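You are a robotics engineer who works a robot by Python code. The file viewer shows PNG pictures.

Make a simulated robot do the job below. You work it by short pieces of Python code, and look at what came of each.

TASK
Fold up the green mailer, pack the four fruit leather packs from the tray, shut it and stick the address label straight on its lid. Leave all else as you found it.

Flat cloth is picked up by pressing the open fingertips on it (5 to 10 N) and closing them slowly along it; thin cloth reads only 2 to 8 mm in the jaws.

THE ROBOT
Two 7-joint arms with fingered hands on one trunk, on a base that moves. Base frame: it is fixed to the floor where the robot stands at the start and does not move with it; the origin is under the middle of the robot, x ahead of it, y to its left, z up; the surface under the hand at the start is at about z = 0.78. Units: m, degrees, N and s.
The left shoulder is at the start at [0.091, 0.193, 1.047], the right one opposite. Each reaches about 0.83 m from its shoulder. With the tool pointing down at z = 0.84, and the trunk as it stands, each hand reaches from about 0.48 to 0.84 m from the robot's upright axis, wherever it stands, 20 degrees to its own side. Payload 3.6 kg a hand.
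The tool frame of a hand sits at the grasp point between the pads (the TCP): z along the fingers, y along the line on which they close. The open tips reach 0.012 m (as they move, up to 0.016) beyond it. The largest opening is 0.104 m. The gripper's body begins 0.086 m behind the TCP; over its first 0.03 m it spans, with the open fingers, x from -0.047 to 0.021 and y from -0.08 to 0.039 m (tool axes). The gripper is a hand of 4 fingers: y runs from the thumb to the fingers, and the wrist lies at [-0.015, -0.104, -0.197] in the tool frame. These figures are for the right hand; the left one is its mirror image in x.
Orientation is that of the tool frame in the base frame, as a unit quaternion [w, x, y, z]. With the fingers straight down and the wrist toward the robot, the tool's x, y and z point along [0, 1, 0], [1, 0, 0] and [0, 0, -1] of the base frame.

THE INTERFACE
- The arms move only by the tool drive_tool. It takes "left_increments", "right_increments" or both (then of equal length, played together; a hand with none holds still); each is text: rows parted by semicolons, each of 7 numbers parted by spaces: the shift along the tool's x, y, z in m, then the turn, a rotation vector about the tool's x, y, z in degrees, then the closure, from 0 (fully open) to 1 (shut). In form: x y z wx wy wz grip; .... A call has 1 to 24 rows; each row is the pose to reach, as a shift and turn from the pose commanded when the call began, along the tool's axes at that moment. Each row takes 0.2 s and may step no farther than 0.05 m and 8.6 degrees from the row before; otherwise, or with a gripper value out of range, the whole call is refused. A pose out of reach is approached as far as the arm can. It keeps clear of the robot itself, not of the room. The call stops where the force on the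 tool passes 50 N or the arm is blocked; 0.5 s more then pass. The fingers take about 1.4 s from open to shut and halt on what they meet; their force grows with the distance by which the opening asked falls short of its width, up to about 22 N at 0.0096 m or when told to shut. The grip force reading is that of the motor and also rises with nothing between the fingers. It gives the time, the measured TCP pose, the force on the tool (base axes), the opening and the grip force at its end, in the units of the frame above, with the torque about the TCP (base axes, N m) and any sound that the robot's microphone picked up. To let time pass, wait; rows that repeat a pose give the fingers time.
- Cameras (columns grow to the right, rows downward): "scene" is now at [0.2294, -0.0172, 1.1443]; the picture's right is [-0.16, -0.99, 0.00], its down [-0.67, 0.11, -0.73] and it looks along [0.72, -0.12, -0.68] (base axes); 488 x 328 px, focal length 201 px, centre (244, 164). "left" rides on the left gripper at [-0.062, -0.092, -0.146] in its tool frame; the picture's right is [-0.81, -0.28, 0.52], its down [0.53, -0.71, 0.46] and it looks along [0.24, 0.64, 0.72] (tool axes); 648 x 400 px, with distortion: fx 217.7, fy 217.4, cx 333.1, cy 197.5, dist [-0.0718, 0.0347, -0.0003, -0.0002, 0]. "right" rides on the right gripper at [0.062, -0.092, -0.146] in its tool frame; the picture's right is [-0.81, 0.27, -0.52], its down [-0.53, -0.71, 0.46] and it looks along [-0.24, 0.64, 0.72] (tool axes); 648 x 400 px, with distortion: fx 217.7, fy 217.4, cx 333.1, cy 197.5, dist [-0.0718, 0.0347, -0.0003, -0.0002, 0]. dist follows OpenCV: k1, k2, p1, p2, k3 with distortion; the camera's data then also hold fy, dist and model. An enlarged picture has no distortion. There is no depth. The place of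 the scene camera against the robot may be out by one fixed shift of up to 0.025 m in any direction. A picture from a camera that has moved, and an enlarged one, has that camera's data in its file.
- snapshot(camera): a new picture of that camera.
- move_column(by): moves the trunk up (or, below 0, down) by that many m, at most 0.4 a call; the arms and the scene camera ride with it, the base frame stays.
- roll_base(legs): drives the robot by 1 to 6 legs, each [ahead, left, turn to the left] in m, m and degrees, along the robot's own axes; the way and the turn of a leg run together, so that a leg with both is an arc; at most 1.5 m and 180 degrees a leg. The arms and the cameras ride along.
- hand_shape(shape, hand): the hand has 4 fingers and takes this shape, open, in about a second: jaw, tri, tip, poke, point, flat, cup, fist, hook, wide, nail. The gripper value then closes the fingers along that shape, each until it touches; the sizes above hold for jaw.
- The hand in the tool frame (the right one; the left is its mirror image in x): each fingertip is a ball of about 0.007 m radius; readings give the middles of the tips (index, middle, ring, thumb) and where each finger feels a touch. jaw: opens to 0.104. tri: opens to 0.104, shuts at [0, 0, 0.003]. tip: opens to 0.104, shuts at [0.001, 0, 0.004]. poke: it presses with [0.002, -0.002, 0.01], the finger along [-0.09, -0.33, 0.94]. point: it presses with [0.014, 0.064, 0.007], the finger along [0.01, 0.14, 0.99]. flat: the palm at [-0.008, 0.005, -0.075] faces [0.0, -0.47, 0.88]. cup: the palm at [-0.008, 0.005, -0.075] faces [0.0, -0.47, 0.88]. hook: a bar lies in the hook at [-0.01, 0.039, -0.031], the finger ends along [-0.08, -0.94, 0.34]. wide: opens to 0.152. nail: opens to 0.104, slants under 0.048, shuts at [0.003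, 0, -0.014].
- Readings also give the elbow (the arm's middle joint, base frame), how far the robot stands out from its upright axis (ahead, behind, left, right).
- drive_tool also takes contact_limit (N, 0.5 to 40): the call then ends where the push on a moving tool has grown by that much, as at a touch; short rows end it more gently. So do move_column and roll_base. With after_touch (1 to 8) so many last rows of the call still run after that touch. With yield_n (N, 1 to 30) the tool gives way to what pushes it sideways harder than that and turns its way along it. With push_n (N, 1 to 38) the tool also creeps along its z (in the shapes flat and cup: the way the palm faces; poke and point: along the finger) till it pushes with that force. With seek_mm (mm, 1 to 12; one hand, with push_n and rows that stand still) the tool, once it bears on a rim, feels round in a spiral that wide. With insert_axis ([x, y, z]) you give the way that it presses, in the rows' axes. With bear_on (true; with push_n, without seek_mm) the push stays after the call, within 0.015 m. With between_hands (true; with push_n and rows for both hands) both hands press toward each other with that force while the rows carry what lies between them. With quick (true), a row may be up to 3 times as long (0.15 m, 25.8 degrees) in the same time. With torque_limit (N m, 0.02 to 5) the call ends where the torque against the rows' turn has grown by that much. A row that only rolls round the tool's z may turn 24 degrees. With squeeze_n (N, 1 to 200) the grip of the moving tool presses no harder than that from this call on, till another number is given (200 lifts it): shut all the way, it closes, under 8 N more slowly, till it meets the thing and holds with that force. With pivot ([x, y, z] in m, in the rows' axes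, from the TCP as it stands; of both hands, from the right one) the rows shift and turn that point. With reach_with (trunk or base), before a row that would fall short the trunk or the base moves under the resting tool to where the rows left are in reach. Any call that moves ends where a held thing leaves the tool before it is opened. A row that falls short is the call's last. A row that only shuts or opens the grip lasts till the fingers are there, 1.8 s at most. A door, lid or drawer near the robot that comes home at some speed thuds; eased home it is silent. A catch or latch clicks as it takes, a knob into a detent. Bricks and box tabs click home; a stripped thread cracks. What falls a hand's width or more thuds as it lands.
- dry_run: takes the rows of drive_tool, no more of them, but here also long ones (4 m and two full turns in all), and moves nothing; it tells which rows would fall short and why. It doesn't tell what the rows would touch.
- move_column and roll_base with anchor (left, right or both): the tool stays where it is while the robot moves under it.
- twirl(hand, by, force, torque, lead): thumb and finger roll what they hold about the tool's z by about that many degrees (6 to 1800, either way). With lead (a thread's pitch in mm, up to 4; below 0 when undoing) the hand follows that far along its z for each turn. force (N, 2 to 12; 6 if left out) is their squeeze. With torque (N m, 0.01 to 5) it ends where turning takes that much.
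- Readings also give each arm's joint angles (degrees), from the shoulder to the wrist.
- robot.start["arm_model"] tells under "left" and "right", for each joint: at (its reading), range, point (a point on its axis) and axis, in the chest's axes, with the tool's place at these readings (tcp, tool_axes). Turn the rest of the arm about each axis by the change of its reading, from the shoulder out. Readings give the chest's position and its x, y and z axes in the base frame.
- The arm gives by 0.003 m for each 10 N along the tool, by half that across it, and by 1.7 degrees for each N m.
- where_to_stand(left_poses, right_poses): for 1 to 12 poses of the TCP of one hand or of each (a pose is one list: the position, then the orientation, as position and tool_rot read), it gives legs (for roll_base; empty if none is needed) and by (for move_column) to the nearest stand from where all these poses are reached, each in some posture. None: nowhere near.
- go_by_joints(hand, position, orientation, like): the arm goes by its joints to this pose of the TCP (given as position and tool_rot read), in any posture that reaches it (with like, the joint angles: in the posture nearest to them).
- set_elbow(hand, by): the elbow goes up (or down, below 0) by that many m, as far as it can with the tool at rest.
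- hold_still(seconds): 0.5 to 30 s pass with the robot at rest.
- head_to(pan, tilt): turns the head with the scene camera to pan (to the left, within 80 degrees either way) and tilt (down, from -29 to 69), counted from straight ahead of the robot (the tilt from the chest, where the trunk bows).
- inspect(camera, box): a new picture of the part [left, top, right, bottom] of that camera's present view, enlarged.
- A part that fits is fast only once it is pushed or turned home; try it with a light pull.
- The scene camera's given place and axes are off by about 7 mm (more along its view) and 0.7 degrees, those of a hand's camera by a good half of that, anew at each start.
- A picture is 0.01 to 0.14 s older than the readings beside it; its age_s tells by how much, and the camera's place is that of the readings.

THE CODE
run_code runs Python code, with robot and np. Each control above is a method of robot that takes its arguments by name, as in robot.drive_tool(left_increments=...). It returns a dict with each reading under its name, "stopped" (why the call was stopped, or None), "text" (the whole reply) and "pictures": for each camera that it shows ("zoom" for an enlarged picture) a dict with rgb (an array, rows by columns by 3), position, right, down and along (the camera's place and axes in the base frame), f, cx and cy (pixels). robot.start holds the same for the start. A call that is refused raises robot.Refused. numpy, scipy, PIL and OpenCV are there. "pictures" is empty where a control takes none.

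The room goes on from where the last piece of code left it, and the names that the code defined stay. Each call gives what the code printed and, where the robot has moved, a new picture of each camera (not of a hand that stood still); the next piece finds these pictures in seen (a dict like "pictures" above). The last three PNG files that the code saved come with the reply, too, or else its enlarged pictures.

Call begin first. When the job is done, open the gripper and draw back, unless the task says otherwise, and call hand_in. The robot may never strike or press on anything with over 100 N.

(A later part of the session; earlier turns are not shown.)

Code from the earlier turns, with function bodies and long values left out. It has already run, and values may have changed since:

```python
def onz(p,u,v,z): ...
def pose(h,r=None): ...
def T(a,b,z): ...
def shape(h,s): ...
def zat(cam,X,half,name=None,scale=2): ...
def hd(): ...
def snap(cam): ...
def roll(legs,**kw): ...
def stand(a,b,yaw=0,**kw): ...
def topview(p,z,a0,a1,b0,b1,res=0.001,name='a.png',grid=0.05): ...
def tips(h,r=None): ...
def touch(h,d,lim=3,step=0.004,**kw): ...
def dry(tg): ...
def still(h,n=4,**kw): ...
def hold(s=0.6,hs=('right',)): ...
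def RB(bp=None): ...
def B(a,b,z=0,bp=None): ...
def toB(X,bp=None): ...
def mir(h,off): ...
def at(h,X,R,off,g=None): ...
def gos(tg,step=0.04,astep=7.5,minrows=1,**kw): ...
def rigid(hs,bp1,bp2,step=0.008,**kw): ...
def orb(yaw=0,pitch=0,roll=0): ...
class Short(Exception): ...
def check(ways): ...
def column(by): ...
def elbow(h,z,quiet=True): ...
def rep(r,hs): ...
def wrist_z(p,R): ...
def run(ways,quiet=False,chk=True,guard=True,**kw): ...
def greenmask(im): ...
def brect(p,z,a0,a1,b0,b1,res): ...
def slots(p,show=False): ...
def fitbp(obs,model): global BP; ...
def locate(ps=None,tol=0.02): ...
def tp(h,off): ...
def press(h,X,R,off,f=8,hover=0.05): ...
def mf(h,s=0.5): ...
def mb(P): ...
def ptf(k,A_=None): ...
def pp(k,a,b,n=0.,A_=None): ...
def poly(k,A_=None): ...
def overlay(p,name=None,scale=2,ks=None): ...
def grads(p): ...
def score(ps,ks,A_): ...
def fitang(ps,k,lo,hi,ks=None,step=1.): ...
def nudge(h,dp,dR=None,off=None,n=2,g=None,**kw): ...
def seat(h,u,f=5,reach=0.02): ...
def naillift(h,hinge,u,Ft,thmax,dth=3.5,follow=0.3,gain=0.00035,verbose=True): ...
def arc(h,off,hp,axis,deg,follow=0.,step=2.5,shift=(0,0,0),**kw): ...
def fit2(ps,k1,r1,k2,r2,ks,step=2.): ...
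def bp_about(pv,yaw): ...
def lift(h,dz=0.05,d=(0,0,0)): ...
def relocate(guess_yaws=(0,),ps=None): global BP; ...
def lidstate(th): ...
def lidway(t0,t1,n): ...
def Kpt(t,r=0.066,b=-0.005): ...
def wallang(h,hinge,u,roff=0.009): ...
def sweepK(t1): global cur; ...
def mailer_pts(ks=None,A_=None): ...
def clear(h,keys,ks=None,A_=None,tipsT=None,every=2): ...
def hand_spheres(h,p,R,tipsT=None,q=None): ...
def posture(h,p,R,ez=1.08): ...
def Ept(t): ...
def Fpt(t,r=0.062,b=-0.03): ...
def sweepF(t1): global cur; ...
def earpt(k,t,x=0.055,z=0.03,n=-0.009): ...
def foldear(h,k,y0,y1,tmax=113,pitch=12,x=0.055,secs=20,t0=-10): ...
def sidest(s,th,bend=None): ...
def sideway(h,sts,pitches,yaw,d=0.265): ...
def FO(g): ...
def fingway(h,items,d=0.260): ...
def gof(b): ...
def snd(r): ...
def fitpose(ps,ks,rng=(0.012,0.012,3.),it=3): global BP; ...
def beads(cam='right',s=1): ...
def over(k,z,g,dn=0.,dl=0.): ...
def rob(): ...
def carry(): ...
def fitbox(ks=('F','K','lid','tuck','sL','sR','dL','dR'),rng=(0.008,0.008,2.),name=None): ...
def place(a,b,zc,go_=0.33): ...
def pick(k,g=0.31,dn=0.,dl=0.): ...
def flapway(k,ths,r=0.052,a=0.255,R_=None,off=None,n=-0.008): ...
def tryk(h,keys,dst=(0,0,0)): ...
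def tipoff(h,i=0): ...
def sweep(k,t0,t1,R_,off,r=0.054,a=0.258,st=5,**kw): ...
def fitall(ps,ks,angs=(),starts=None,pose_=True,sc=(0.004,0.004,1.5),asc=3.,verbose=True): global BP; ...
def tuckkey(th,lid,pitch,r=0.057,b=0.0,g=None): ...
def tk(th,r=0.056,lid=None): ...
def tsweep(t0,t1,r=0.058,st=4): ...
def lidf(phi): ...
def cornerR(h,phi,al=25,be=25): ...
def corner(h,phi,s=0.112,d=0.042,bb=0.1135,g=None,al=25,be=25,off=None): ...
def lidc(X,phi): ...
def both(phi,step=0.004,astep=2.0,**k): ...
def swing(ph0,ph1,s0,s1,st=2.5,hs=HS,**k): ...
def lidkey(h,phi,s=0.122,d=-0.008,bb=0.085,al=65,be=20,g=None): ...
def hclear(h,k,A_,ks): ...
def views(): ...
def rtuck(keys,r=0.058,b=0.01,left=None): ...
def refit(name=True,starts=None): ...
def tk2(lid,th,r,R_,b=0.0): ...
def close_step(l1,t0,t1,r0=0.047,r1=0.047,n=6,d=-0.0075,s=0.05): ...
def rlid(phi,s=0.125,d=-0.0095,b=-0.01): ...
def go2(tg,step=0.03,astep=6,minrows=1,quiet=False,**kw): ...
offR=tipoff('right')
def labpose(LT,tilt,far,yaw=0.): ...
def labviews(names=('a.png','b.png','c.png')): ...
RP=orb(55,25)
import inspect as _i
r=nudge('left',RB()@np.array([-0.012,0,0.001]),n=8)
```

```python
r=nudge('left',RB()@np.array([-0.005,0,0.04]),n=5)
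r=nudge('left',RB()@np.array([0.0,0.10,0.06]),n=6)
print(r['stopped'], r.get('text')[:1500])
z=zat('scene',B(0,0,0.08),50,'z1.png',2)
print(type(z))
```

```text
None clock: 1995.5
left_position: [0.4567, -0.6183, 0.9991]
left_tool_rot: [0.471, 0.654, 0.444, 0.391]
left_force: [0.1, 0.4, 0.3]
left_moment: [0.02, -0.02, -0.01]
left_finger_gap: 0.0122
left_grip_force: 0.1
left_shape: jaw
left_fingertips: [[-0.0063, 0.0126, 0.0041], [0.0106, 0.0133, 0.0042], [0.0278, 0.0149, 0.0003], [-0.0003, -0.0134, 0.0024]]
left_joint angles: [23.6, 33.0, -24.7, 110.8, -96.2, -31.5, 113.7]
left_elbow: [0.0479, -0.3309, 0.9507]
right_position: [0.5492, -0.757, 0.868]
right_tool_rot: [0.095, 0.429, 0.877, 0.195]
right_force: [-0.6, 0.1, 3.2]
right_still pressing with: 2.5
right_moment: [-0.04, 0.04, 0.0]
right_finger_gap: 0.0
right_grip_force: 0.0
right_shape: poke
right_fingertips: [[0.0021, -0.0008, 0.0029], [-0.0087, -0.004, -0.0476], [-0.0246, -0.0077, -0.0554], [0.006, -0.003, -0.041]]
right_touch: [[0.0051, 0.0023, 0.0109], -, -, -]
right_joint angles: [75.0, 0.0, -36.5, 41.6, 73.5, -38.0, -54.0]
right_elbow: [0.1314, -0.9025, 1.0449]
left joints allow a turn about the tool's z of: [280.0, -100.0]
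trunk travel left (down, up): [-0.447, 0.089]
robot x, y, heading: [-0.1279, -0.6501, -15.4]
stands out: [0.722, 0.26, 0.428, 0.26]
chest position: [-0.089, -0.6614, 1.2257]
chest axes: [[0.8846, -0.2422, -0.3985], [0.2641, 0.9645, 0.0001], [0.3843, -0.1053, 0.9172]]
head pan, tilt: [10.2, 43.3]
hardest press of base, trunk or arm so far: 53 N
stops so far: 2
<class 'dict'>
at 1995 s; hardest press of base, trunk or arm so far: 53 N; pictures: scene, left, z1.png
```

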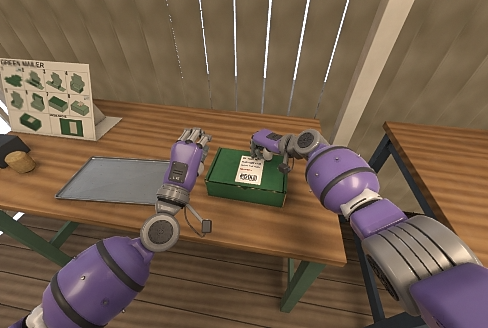

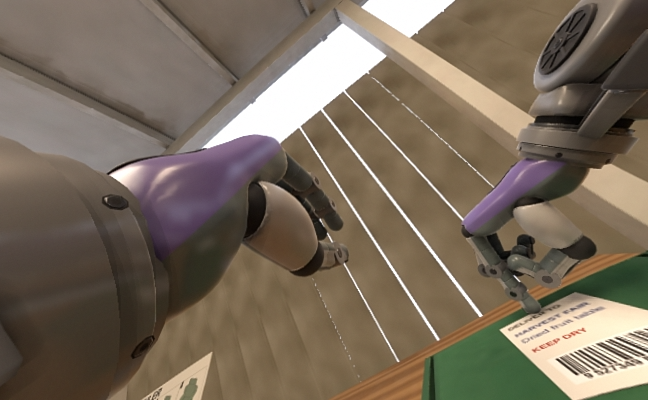

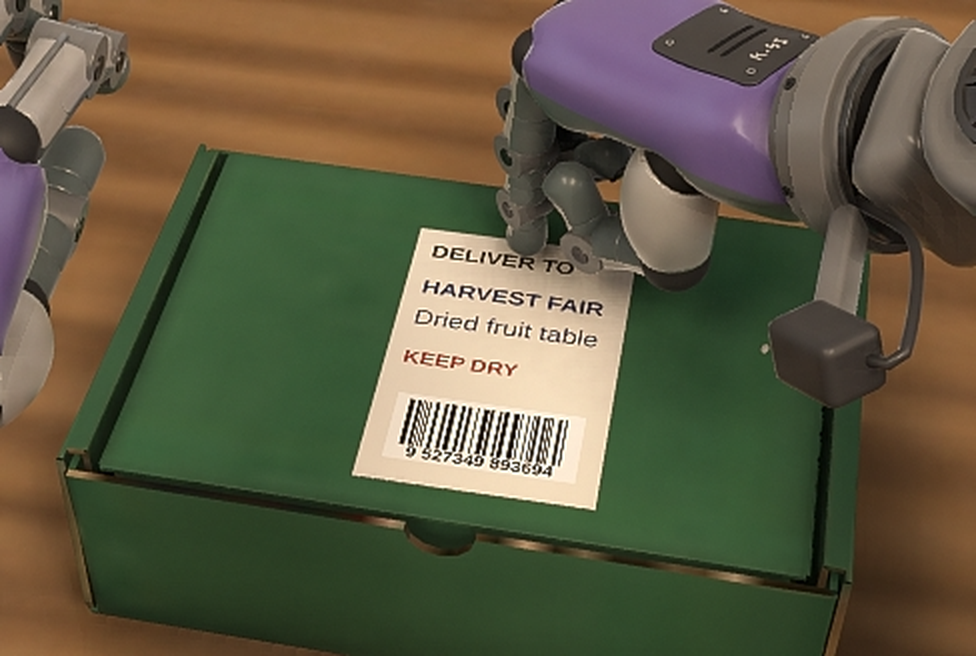

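```python
def lidpt(p,u,v):
    # intersect with sloping lid plane
    zz=0.857
    for k in range(4):
        X=onz(p,u,v,zz); a=toB(X)[0]
        zz=0.780+0.077+a*(0.008/0.15)
    return toB(X)
s=z['rgb'].shape; print(s)
sc=976/s[1]
lab={'FL':(352,475),'FR':(596,509),'BL':(421,228),'R':(630,292)}
for k,(u,v) in lab.items(): print(k,np.round(lidpt(z,u/sc,v/sc),4))
lid={'FL':(100,470),'FR':(808,578),'BL':(226,153)}
for k,(u,v) in lid.items(): print('lid',k,np.round(lidpt(z,u/sc,v/sc),4))
topview(z,0.856,0.57,0.79,-0.74,-0.43,0.0004,'a.png')
```

```text
(328, 488, 3)
FL [-0.0652  0.0327  0.0735]
FR [-0.0634 -0.0447  0.0736]
BL [0.0478 0.0343 0.0796]
R [ 0.0311 -0.0426  0.0787]
lid FL [-0.0789  0.1113  0.0728]
lid FR [-0.0766 -0.1111  0.0729]
lid BL [0.0724 0.113  0.0809]
at 1995 s; hardest press of base, trunk or arm so far: 53 N; pictures: a.png
```

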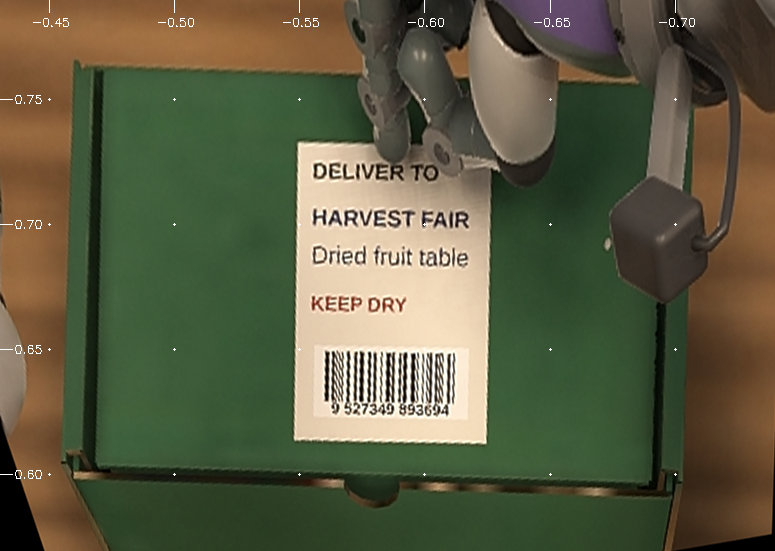

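```python
r=still('right',6,push_n=6)
print(snd(r), r['right_force'], np.round(toB(tp('right',offR)),4))
def press_at(a,b,f=6,n=6):
    zz=0.077+a*(0.008/0.15)+0.007
    cur=toB(tp('right',offR))
    r=go2({'right':[at('right',B(cur[0],cur[1],cur[2]+0.012),RP,offR), at('right',B(a,b,zz+0.012),RP,offR), at('right',B(a,b,zz+0.005),RP,offR)]},step=0.015)
    r=touch('right',np.array([0,0,-0.016]),lim=f,step=0.002)
    print('touch',r['stopped'],snd(r), r['right_force'], np.round(toB(tp('right',offR)),4))
    r=robot.hold_still(seconds=1.2)
    print('hold',snd(r), r['right_force'], r.get('right_touch'))
    return r
print(offR, tipoff('right'))
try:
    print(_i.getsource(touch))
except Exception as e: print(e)
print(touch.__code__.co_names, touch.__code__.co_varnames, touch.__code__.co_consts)
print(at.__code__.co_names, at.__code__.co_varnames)
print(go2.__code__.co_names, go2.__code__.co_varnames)
```

```text
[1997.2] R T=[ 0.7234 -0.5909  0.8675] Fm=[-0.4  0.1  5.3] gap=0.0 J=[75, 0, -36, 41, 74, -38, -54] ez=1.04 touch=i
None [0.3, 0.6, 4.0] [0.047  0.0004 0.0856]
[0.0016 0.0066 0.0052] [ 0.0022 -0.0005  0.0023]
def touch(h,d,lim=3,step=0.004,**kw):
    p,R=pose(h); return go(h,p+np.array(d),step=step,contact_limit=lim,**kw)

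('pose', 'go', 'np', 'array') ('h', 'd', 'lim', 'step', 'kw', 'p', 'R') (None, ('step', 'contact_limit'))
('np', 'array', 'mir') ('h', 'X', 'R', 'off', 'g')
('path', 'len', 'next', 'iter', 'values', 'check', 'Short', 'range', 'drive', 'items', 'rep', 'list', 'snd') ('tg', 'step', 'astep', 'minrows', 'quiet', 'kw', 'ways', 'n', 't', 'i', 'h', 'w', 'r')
at 1997 s; hardest press of base, trunk or arm so far: 53 N; pictures: scene
```

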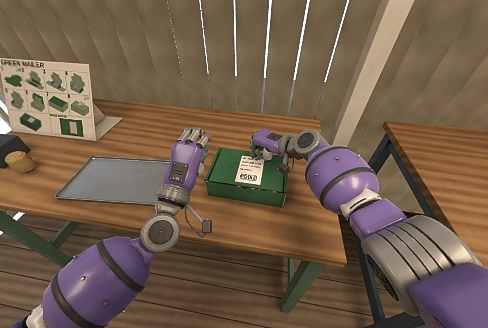

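```python
r=press_at(-0.006,-0.002,f=6)
print(np.round(toB(tips('right')[0]),4))
z=zat('scene',B(0,0,0.08),50,'z1.png',2)
```

```text
[1998.8] R T=[ 0.6707 -0.5923  0.8676] F=[-1.  -0.7 -0.1] gap=0.0 J=[65, 8, -40, 66, 62, -40, -35] ez=1.00
[2001.7] R T=[ 0.6704 -0.5916  0.8666] F=[-0.7  0.5  1. ] gap=0.0 J=[80, 18, -73, 66, 80, -22, -23] ez=1.06 touch=i
   STOP stopped in row 5 (right hand): the force on the tool changed by as much as was asked; the commanded pose now l
touch stopped in row 5 (right hand): the force on the tool changed by as much as was asked; the commanded pose now lies on the row's line, as far along as the tool got None [-0.5, 0.7, 1.0] [-0.0061 -0.0022  0.0847]
hold None [0.2, -0.7, 1.3] [[0.0017, -0.0023, 0.009], None, None, None]
[-0.0096 -0.0067  0.0841]
at 2003 s; hardest press of base, trunk or arm so far: 53 N; pictures: scene, right, z1.png
```

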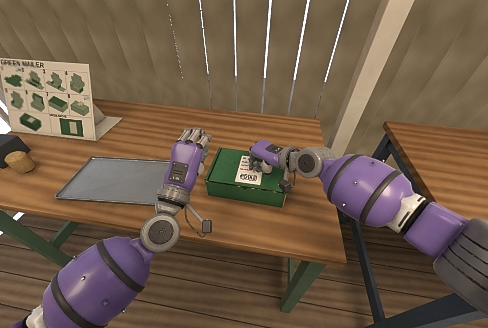

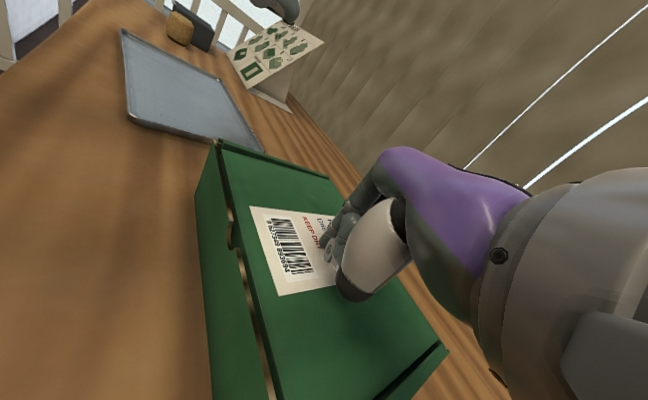

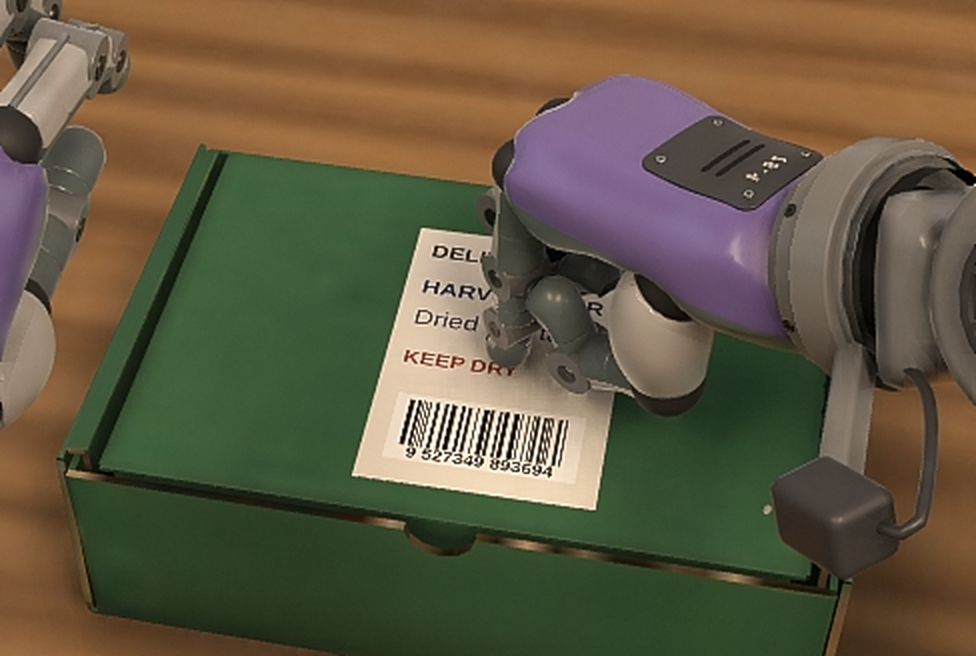

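```python
r=still('right',12,push_n=8)
print(snd(r), r['right_force'], np.round(toB(tips('right')[0]),4))
z=zat('scene',B(0,0,0.08),50,'z1.png',2)
```

```text
[2005.6] R T=[ 0.6703 -0.5926  0.8646] Fm=[-2.1 -1.1  6.8] gap=0.0 J=[80, 18, -73, 65, 80, -21, -24] ez=1.06 touch=i
None [-1.0, -0.1, 6.3] [-0.0083 -0.0063  0.0826]
at 2006 s; hardest press of base, trunk or arm so far: 53 N; pictures: scene, z1.png
```

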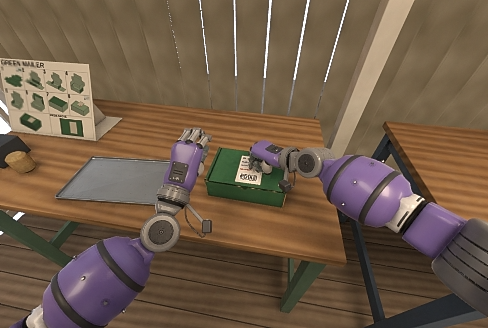

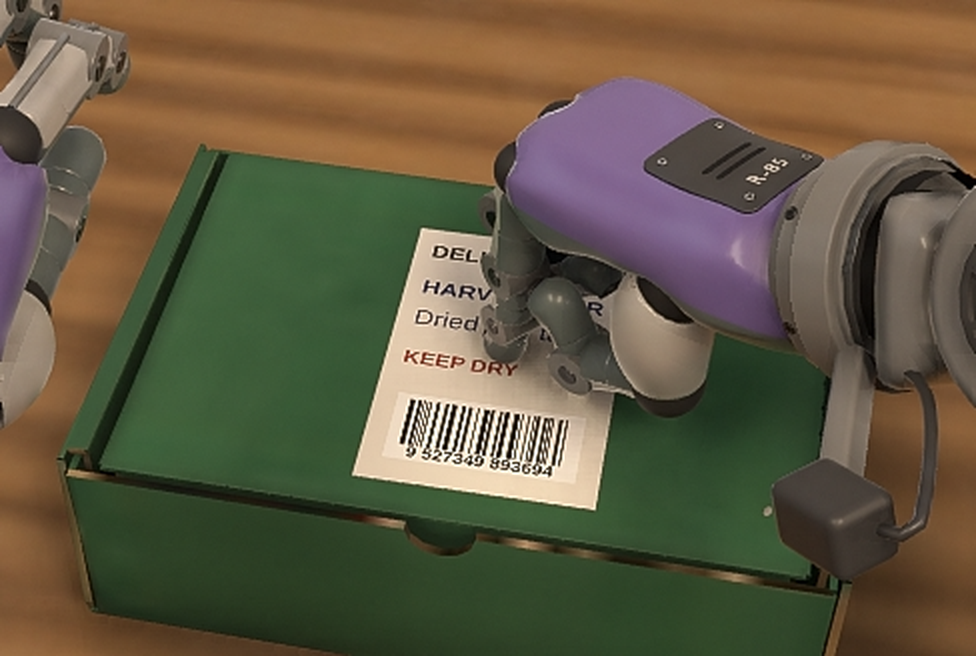

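```python
offT=np.array([0.0021,-0.0008,0.0029])
def press_at(a,b,f=7,n=10):
    zz=0.077+a*(0.008/0.15)+0.007
    cur=toB(tp('right',offT))
    r=go2({'right':[at('right',B(cur[0],cur[1],cur[2]+0.012),RP,offT), at('right',B(a,b,zz+0.012),RP,offT), at('right',B(a,b,zz+0.005),RP,offT)]},step=0.015,quiet=True)
    r=touch('right',np.array([0,0,-0.010]),lim=2.5,step=0.002)
    r=still('right',n,push_n=f)
    print('   ->',snd(r), np.round(toB(tips('right')[0]),4))
    return r
for a,b in [(-0.05,-0.03),(-0.05,0.02),(-0.008,0.022)]:
    press_at(a,b)
z=zat('scene',B(0,0,0.08),50,'z1.png',2)
```

```text
[2008.0] R T=[ 0.6315 -0.613   0.8653] F=[-0.   0.1  0.6] gap=0.0 J=[76, 26, -72, 80, 62, -23, -6] ez=1.04
   STOP stopped in row 3 (right hand): the force on the tool changed by as much as was asked; the commanded pose now l
[2010.2] R T=[ 0.6321 -0.6108  0.8641] Fm=[ 0.3 -0.   6.2] gap=0.0 J=[76, 25, -72, 80, 62, -22, -6] ez=1.04 touch=i
   -> None [-0.0484 -0.0283  0.0812]
[2012.7] R T=[ 0.6319 -0.5643  0.8652] F=[-0.1 -0.5  1.3] gap=0.0 J=[75, 18, -70, 76, 55, -25, -2] ez=1.04 touch=i
   STOP stopped in row 3 (right hand): the force on the tool changed by as much as was asked; the commanded pose now l
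[2015.0] R T=[ 0.6328 -0.5623  0.8643] Fm=[-0.1 -0.9  6.2] gap=0.0 J=[75, 18, -70, 76, 56, -24, -2] ez=1.03 touch=i
   -> None [-0.0491  0.0225  0.0814]
[2017.6] R T=[ 0.6735 -0.5623  0.8666] F=[ 0.1 -0.2  0.5] gap=0.0 J=[80, 13, -72, 62, 73, -22, -18] ez=1.06 touch=i
   STOP stopped in row 3 (right hand): the force on the tool changed by as much as was asked; the commanded pose now l
[2019.9] R T=[ 0.6745 -0.563   0.8657] Fm=[-1.9 -0.7  5.8] gap=0.0 J=[80, 12, -72, 62, 74, -22, -19] ez=1.05 touch=i
   -> None [-0.0071  0.0205  0.0835]
at 2020 s; hardest press of base, trunk or arm so far: 53 N; pictures: scene, right, z1.png
```

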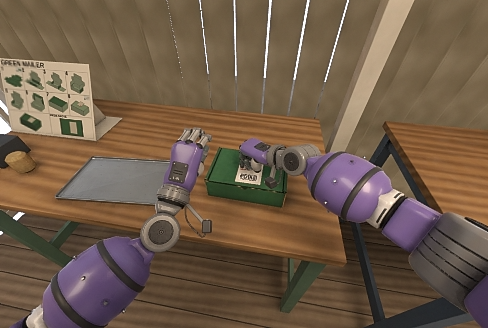

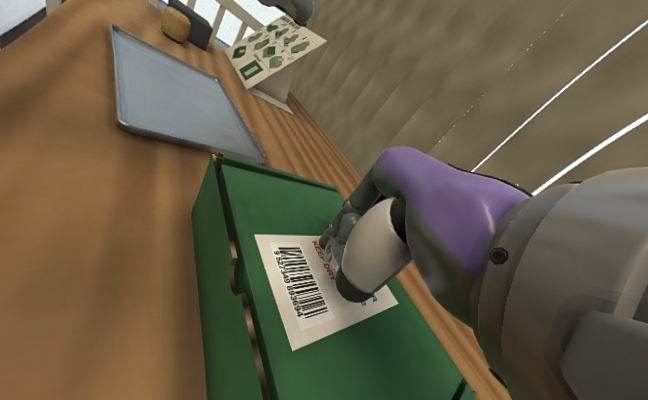

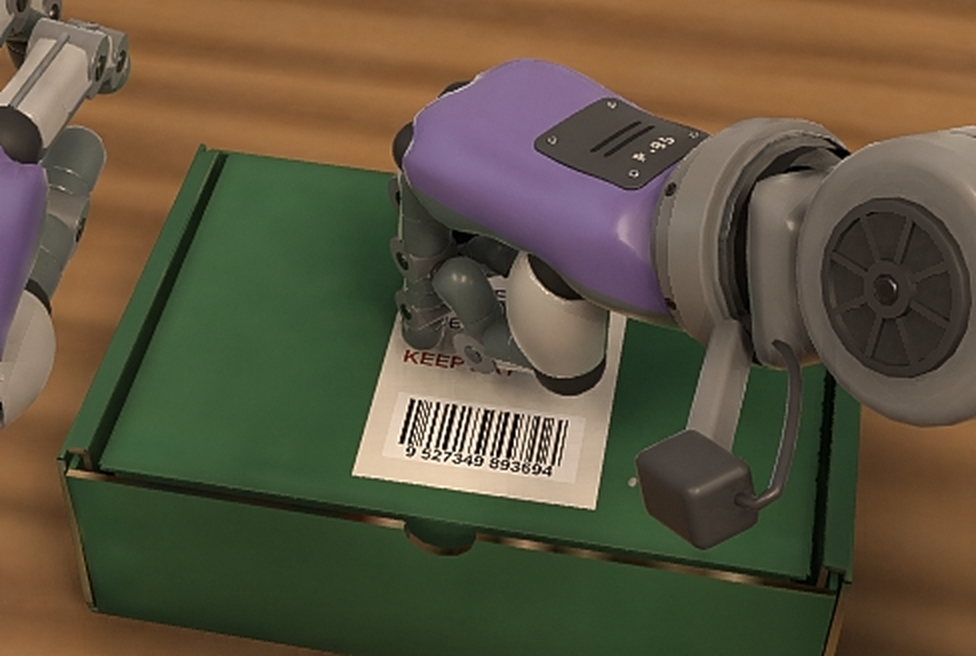

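```python
for a,b in [(0.033,0.02),(0.033,-0.03),(-0.008,-0.032),(-0.03,-0.005),(0.015,-0.005)]:
    try:
        press_at(a,b)
    except Exception as e:
        print('fail',a,b,repr(e)[:300])
z=zat('scene',B(0,0,0.08),50,'z1.png',2)
```

```text
[2022.7] R T=[ 0.7161 -0.5642  0.8682] F=[-0.7 -0.6  0.4] gap=0.0 J=[82, 4, -63, 42, 92, -27, -47] ez=1.06 touch=i
   STOP stopped in row 4 (right hand): the force on the tool changed by as much as was asked; the commanded pose now l
[2024.8] R T=[ 0.7153 -0.5639  0.8669] Fm=[-0.5 -0.7  5.9] gap=0.0 J=[82, 3, -63, 42, 93, -27, -48] ez=1.06 touch=i
   -> None [0.0333 0.0213 0.0839]
[2027.8] R T=[ 0.7156 -0.6146  0.868 ] F=[0.  0.7 1.6] gap=0.0 J=[80, 11, -60, 49, 93, -30, -49] ez=1.05 touch=i
   STOP stopped in row 4 (right hand): the force on the tool changed by as much as was asked; the commanded pose now l
[2030.3] R T=[ 0.716  -0.6146  0.8678] Fm=[-0.8 -1.   6.4] gap=0.0 J=[79, 11, -60, 48, 94, -30, -50] ez=1.05 touch=i
   -> None [ 0.0358 -0.0295  0.0842]
[2032.8] R T=[ 0.6709 -0.6166  0.8664] F=[ 0.6 -0.2  0.8] gap=0.0 J=[76, 20, -66, 68, 79, -26, -28] ez=1.04 touch=i
   STOP stopped in row 3 (right hand): the force on the tool changed by as much as was asked; the commanded pose now l
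[2035.1] R T=[ 0.6717 -0.617   0.8662] Fm=[-1.8 -0.9  6.1] gap=0.0 J=[76, 20, -66, 67, 80, -26, -29] ez=1.04 touch=i
   -> None [-0.0072 -0.0318  0.0842]
[2037.7] R T=[ 0.6509 -0.5871  0.8652] F=[ 0.3 -0.1  0.8] gap=0.0 J=[75, 18, -67, 72, 66, -26, -15] ez=1.04 touch=i
   STOP stopped in row 3 (right hand): the force on the tool changed by as much as was asked; the commanded pose now l
[2040.0] R T=[ 0.6525 -0.5862  0.8645] Fm=[-1.6 -0.5  5.9] gap=0.0 J=[75, 18, -67, 71, 67, -25, -16] ez=1.04 touch=i
   -> None [-0.0291 -0.0028  0.0825]
[2042.7] R T=[ 0.6969 -0.5899  0.8673] F=[-0.2 -0.4  1.1] gap=0.0 J=[79, 12, -64, 56, 83, -27, -36] ez=1.05 touch=i
   STOP stopped in row 4 (right hand): the force on the tool changed by as much as was asked; the commanded pose now l
[2045.1] R T=[ 0.6991 -0.588   0.8663] Fm=[-0.7 -0.2  5.8] gap=0.0 J=[78, 11, -63, 55, 84, -27, -38] ez=1.05 touch=i
   -> None [ 0.0183 -0.0021  0.0836]
at 2045 s; hardest press of base, trunk or arm so far: 53 N; pictures: scene, right, z1.png
```

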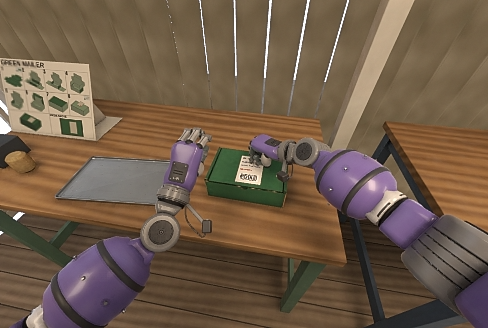

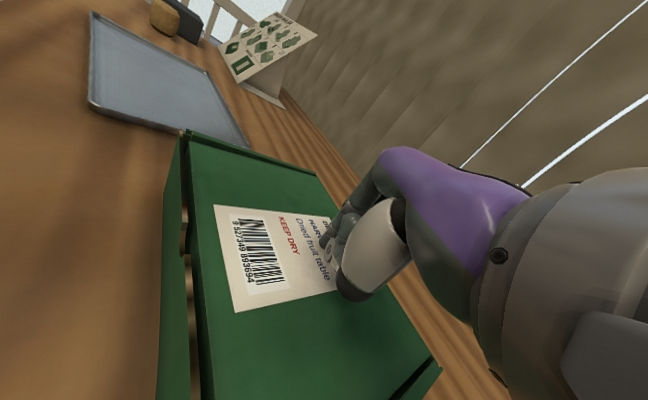

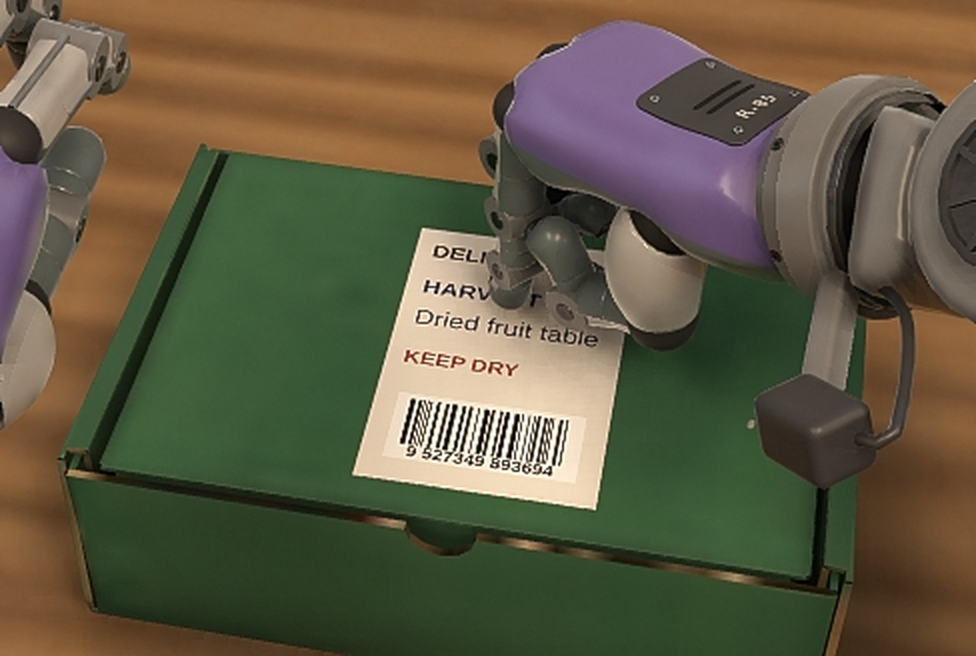

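```python
r=press_at(-0.008,-0.008,f=2,n=6)
r=nudge('right',RB()@np.array([0.0,0.012,0]),n=8,push_n=2)
print(r['right_force'], np.round(toB(tips('right')[0]),4), r['right_touch'])
r=nudge('right',np.array([0,0,0.03]),n=4)
z=zat('scene',B(0,0,0.08),50,'z1.png',2)
```

```text
[2047.3] R T=[ 0.6694 -0.5924  0.8675] F=[-0.4  1.4  0.3] gap=0.0 J=[76, 17, -66, 66, 73, -26, -23] ez=1.04 touch=i
   STOP stopped in row 3 (right hand): the force on the tool changed by as much as was asked; the commanded pose now l
[2048.7] R T=[ 0.6701 -0.5921  0.8663] Fm=[0.2 0.3 1.6] gap=0.0 J=[76, 16, -66, 66, 74, -26, -23] ez=1.04 touch=i
   -> None [-0.0106 -0.0077  0.0831]
[-0.3, -0.4, 1.0] [-0.0088  0.0045  0.0844] [[0.0024, 0.0007, 0.0089], None, None, None]
at 2052 s; hardest press of base, trunk or arm so far: 53 N; pictures: scene, right, z1.png
```

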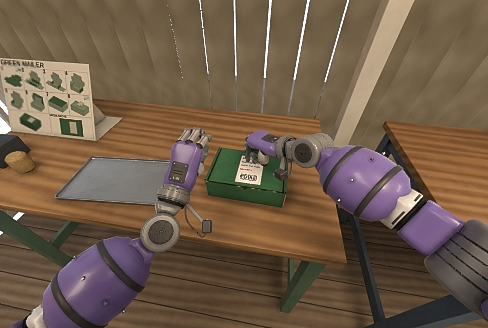

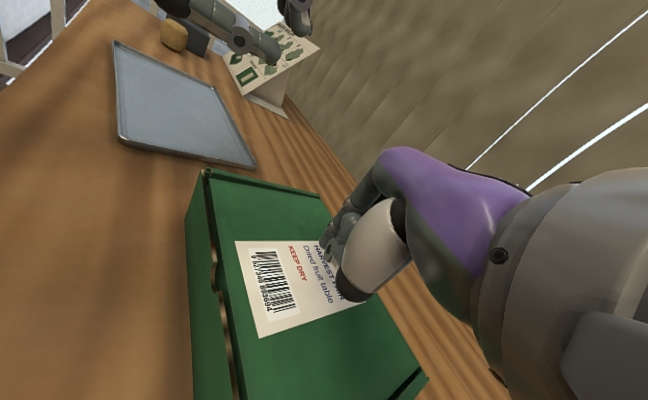

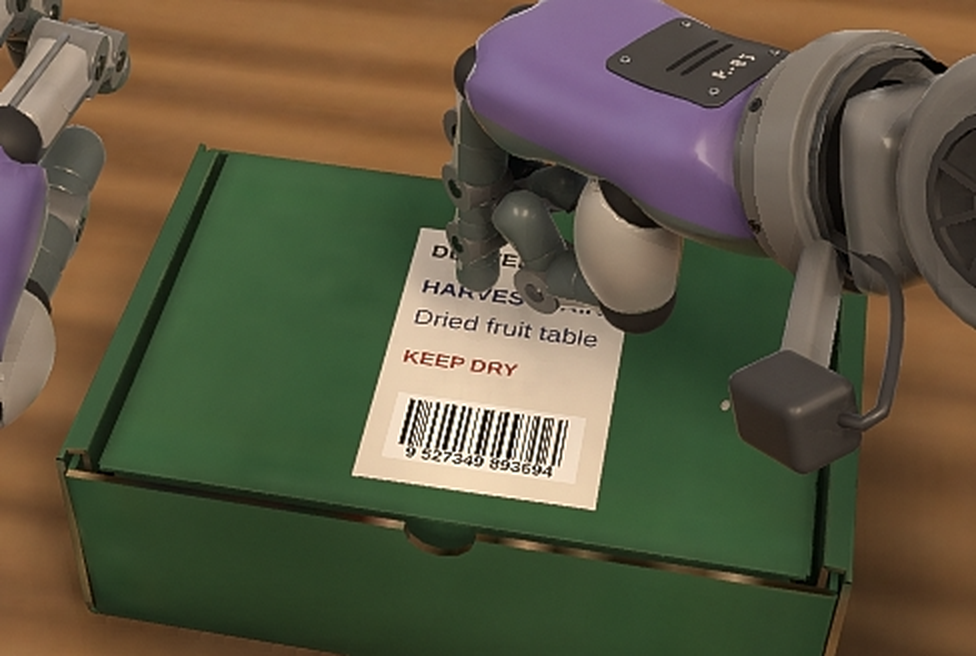

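```python
r=nudge('right',RB()@np.array([-0.03,-0.08,0.09]),n=6)
print(r['stopped'])
z=zat('scene',B(0,0,0.06),45,'z1.png',2)
z2=zat('scene',T(0.78,0.3,0.90),60,'z2.png',2)
z3=zat('scene',T(0.62,0.3,0.82),45,'z3.png',2)
```

```text
None
at 2054 s; hardest press of base, trunk or arm so far: 53 N; pictures: scene, right, z1.png, z2.png, z3.png
```

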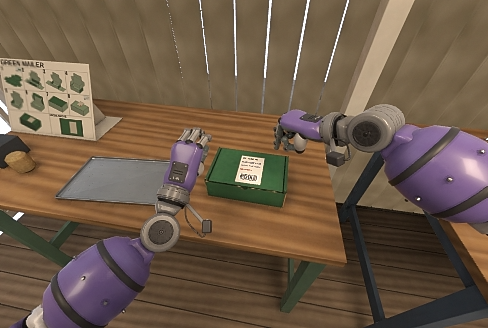

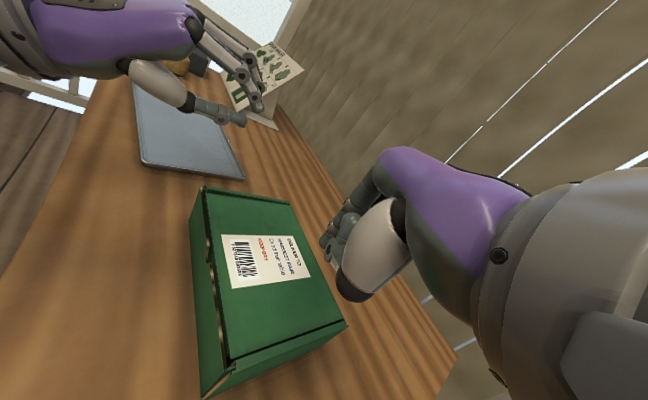

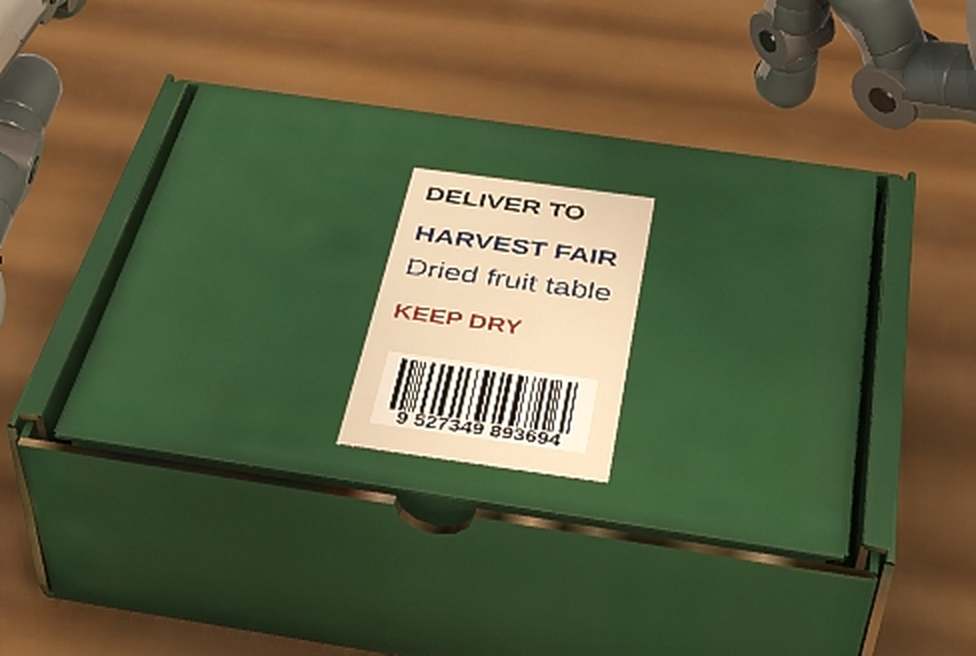

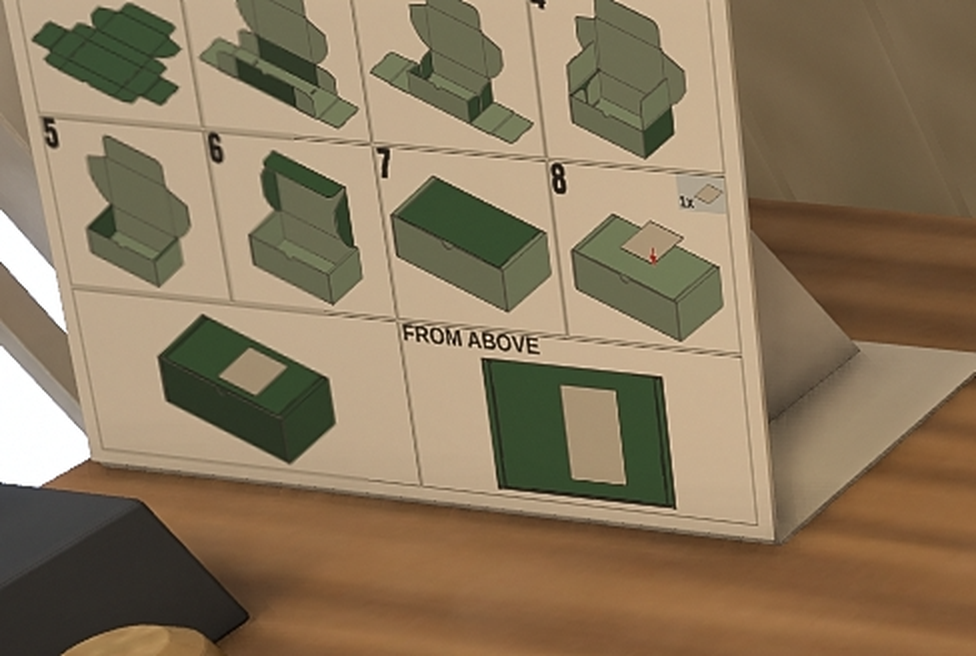

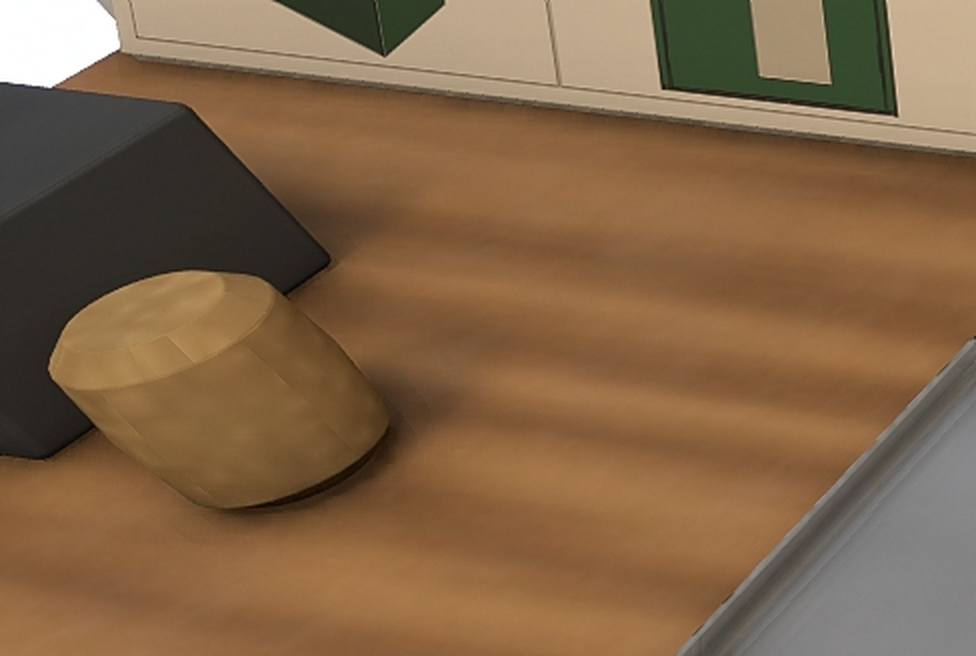

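```python
r=nudge('right',RB()@np.array([-0.06,-0.03,0.04]),n=5)
shape('right','jaw')
r=nudge('left',RB()@np.array([0.0,0.08,0.05]),n=8,g=0.0)
r=robot.hold_still(seconds=10)
print(r['text'])
z=zat('scene',B(0,0,0.05),48,'z1.png',2)
z2=zat('right',B(0,0,0.05),110,'z2.png',2)
```

```text
right jaw [[0.0059, 0.0543, 0.0037], [-0.0115, 0.0562, 0.0038], [-0.0281, 0.0542, 0.0001], [-0.0007, -0.0573, 0.0019]] 0.0959
clock: 2069.2
left_position: [0.4809, -0.5413, 1.0497]
left_tool_rot: [0.471, 0.654, 0.445, 0.391]
left_force: [-0.2, -0.9, 0.4]
left_mean force: [-0.01, -0.03, 0.03]
left_moment: [0.03, -0.02, 0.01]
left_finger_gap: 0.1012
left_grip_force: 0.0
left_shape: jaw
left_fingertips: [[-0.0063, 0.0582, 0.0019], [0.0115, 0.0583, 0.0043], [0.0279, 0.0588, 0.0003], [0.0003, -0.0586, 0.0023]]
left_joint angles: [20.4, 44.1, -13.1, 115.1, -86.8, -26.6, 117.4]
left_elbow: [0.0492, -0.281, 0.9858]
right_position: [0.3823, -0.813, 1.0258]
right_tool_rot: [0.094, 0.429, 0.878, 0.19]
right_force: [-0.4, 0.1, 0.4]
right_mean force: [-0.01, -0.08, 0.01]
right_moment: [-0.04, -0.01, 0.01]
right_finger_gap: 0.0974
right_grip_force: 0.2
right_shape: jaw
right_fingertips: [[0.0064, 0.0562, 0.0038], [-0.0108, 0.0593, 0.0041], [-0.0275, 0.0591, 0.0007], [0.0001, -0.0592, 0.0021]]
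right_joint angles: [79.4, 44.4, -56.9, 111.4, 65.1, -43.8, 5.6]
right_elbow: [0.0237, -1.1004, 1.095]
trunk travel left (down, up): [-0.448, 0.088]
robot x, y, heading: [-0.1279, -0.6501, -15.4]
stands out: [0.6, 0.26, 0.482, 0.469]
chest position: [-0.0887, -0.6624, 1.2264]
chest axes: [[0.8843, -0.2421, -0.3992], [0.264, 0.9645, 0.0], [0.385, -0.1054, 0.9169]]
head pan, tilt: [10.2, 43.3]
hardest press of base, trunk or arm so far: 53 N
stops so far: 2
at 2070 s; hardest press of base, trunk or arm so far: 53 N; pictures: scene, right, left, z1.png, z2.png
```

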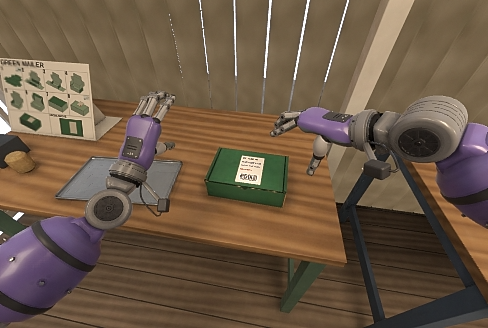

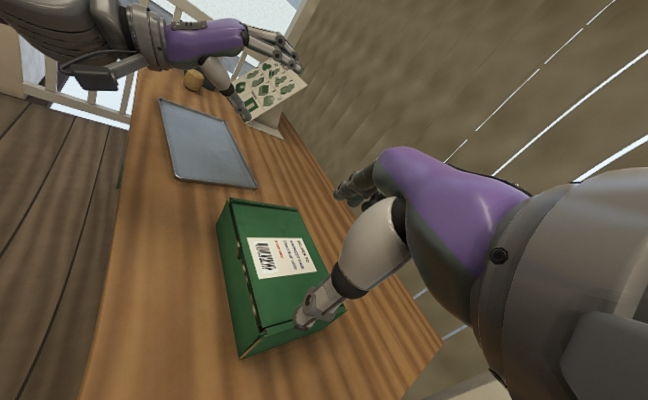

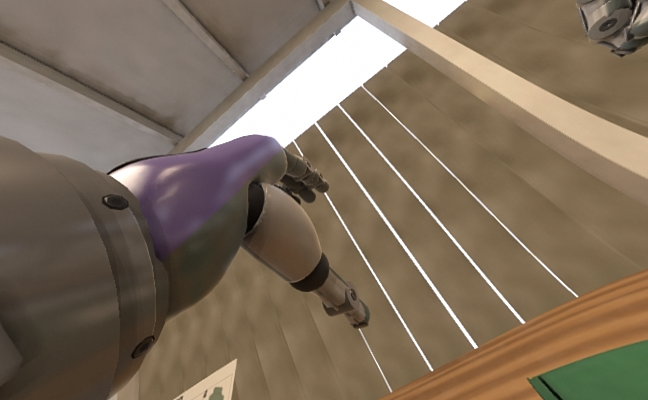

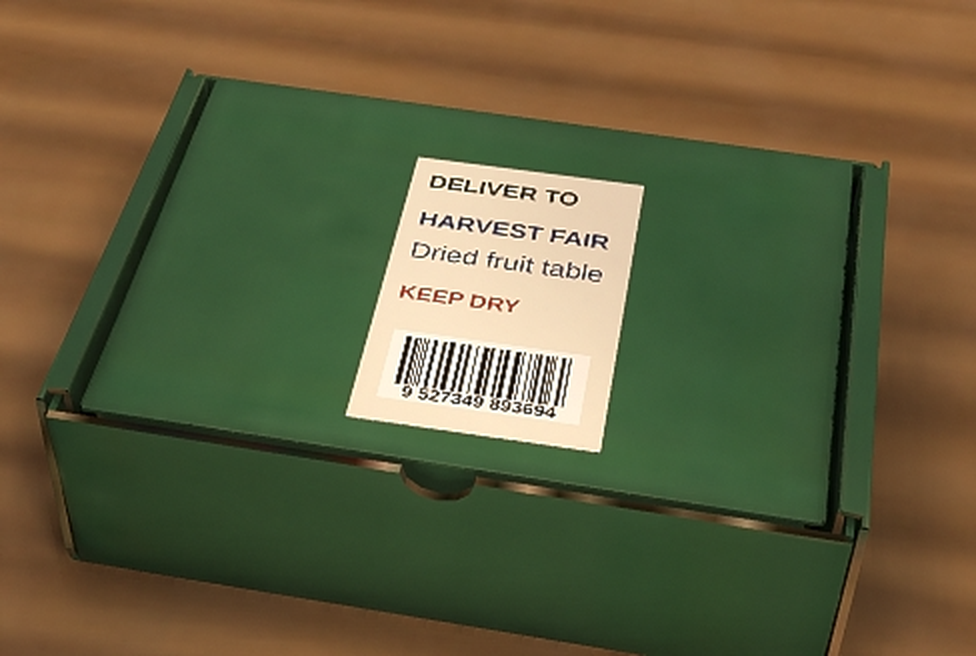

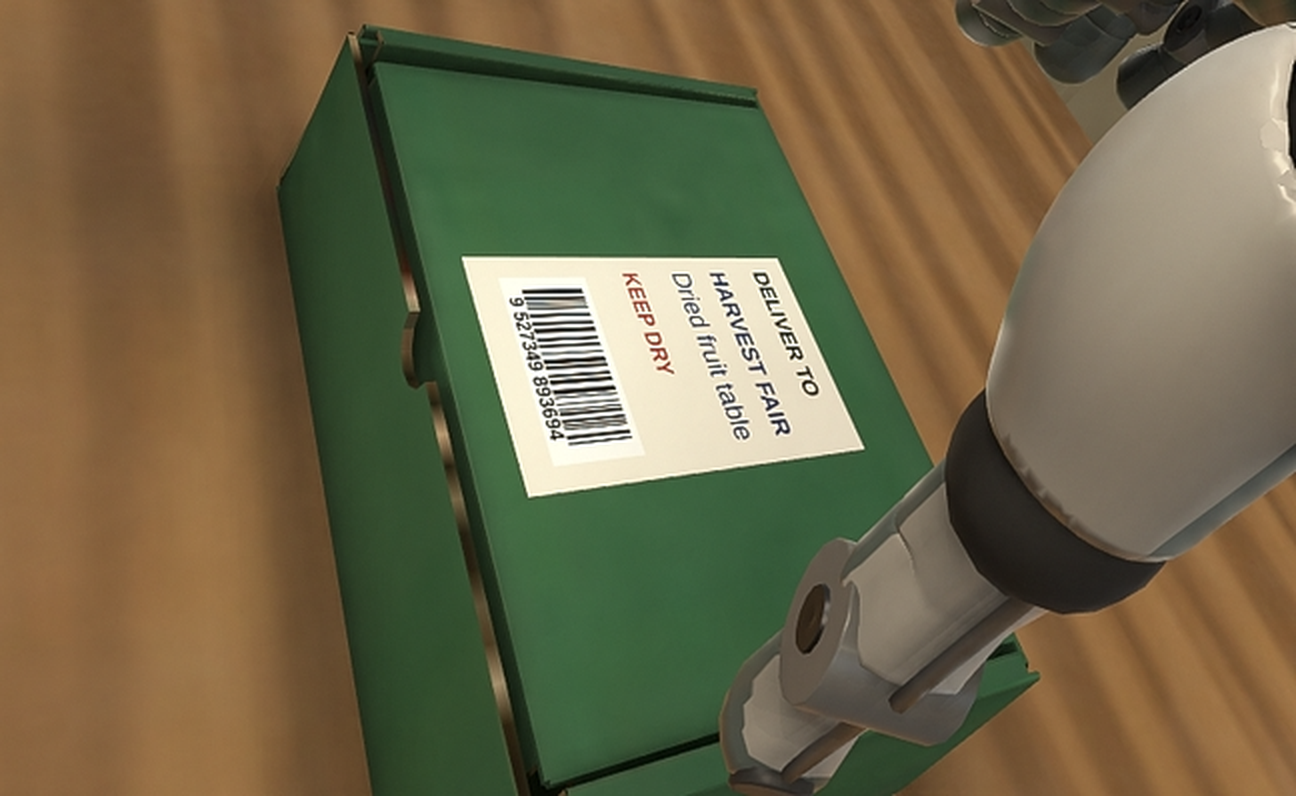

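```python
r=robot.move_column(by=0.07)
print(r['stopped'])
r=robot.head_to(pan=30,tilt=40)
from PIL import Image
p=snap('scene')
Image.fromarray(p['rgb']).resize((1220,820),Image.LANCZOS).save('fin.png')
Image.fromarray(robot.start['pictures']['scene']['rgb']).resize((1220,820),Image.LANCZOS).save('st.png')
z=zat('scene',B(0,0,0.05),48,'z1.png',2)
```

```text
None
at 2076 s; hardest press of base, trunk or arm so far: 53 N; pictures: scene, right, left, fin.png, st.png, z1.png
```

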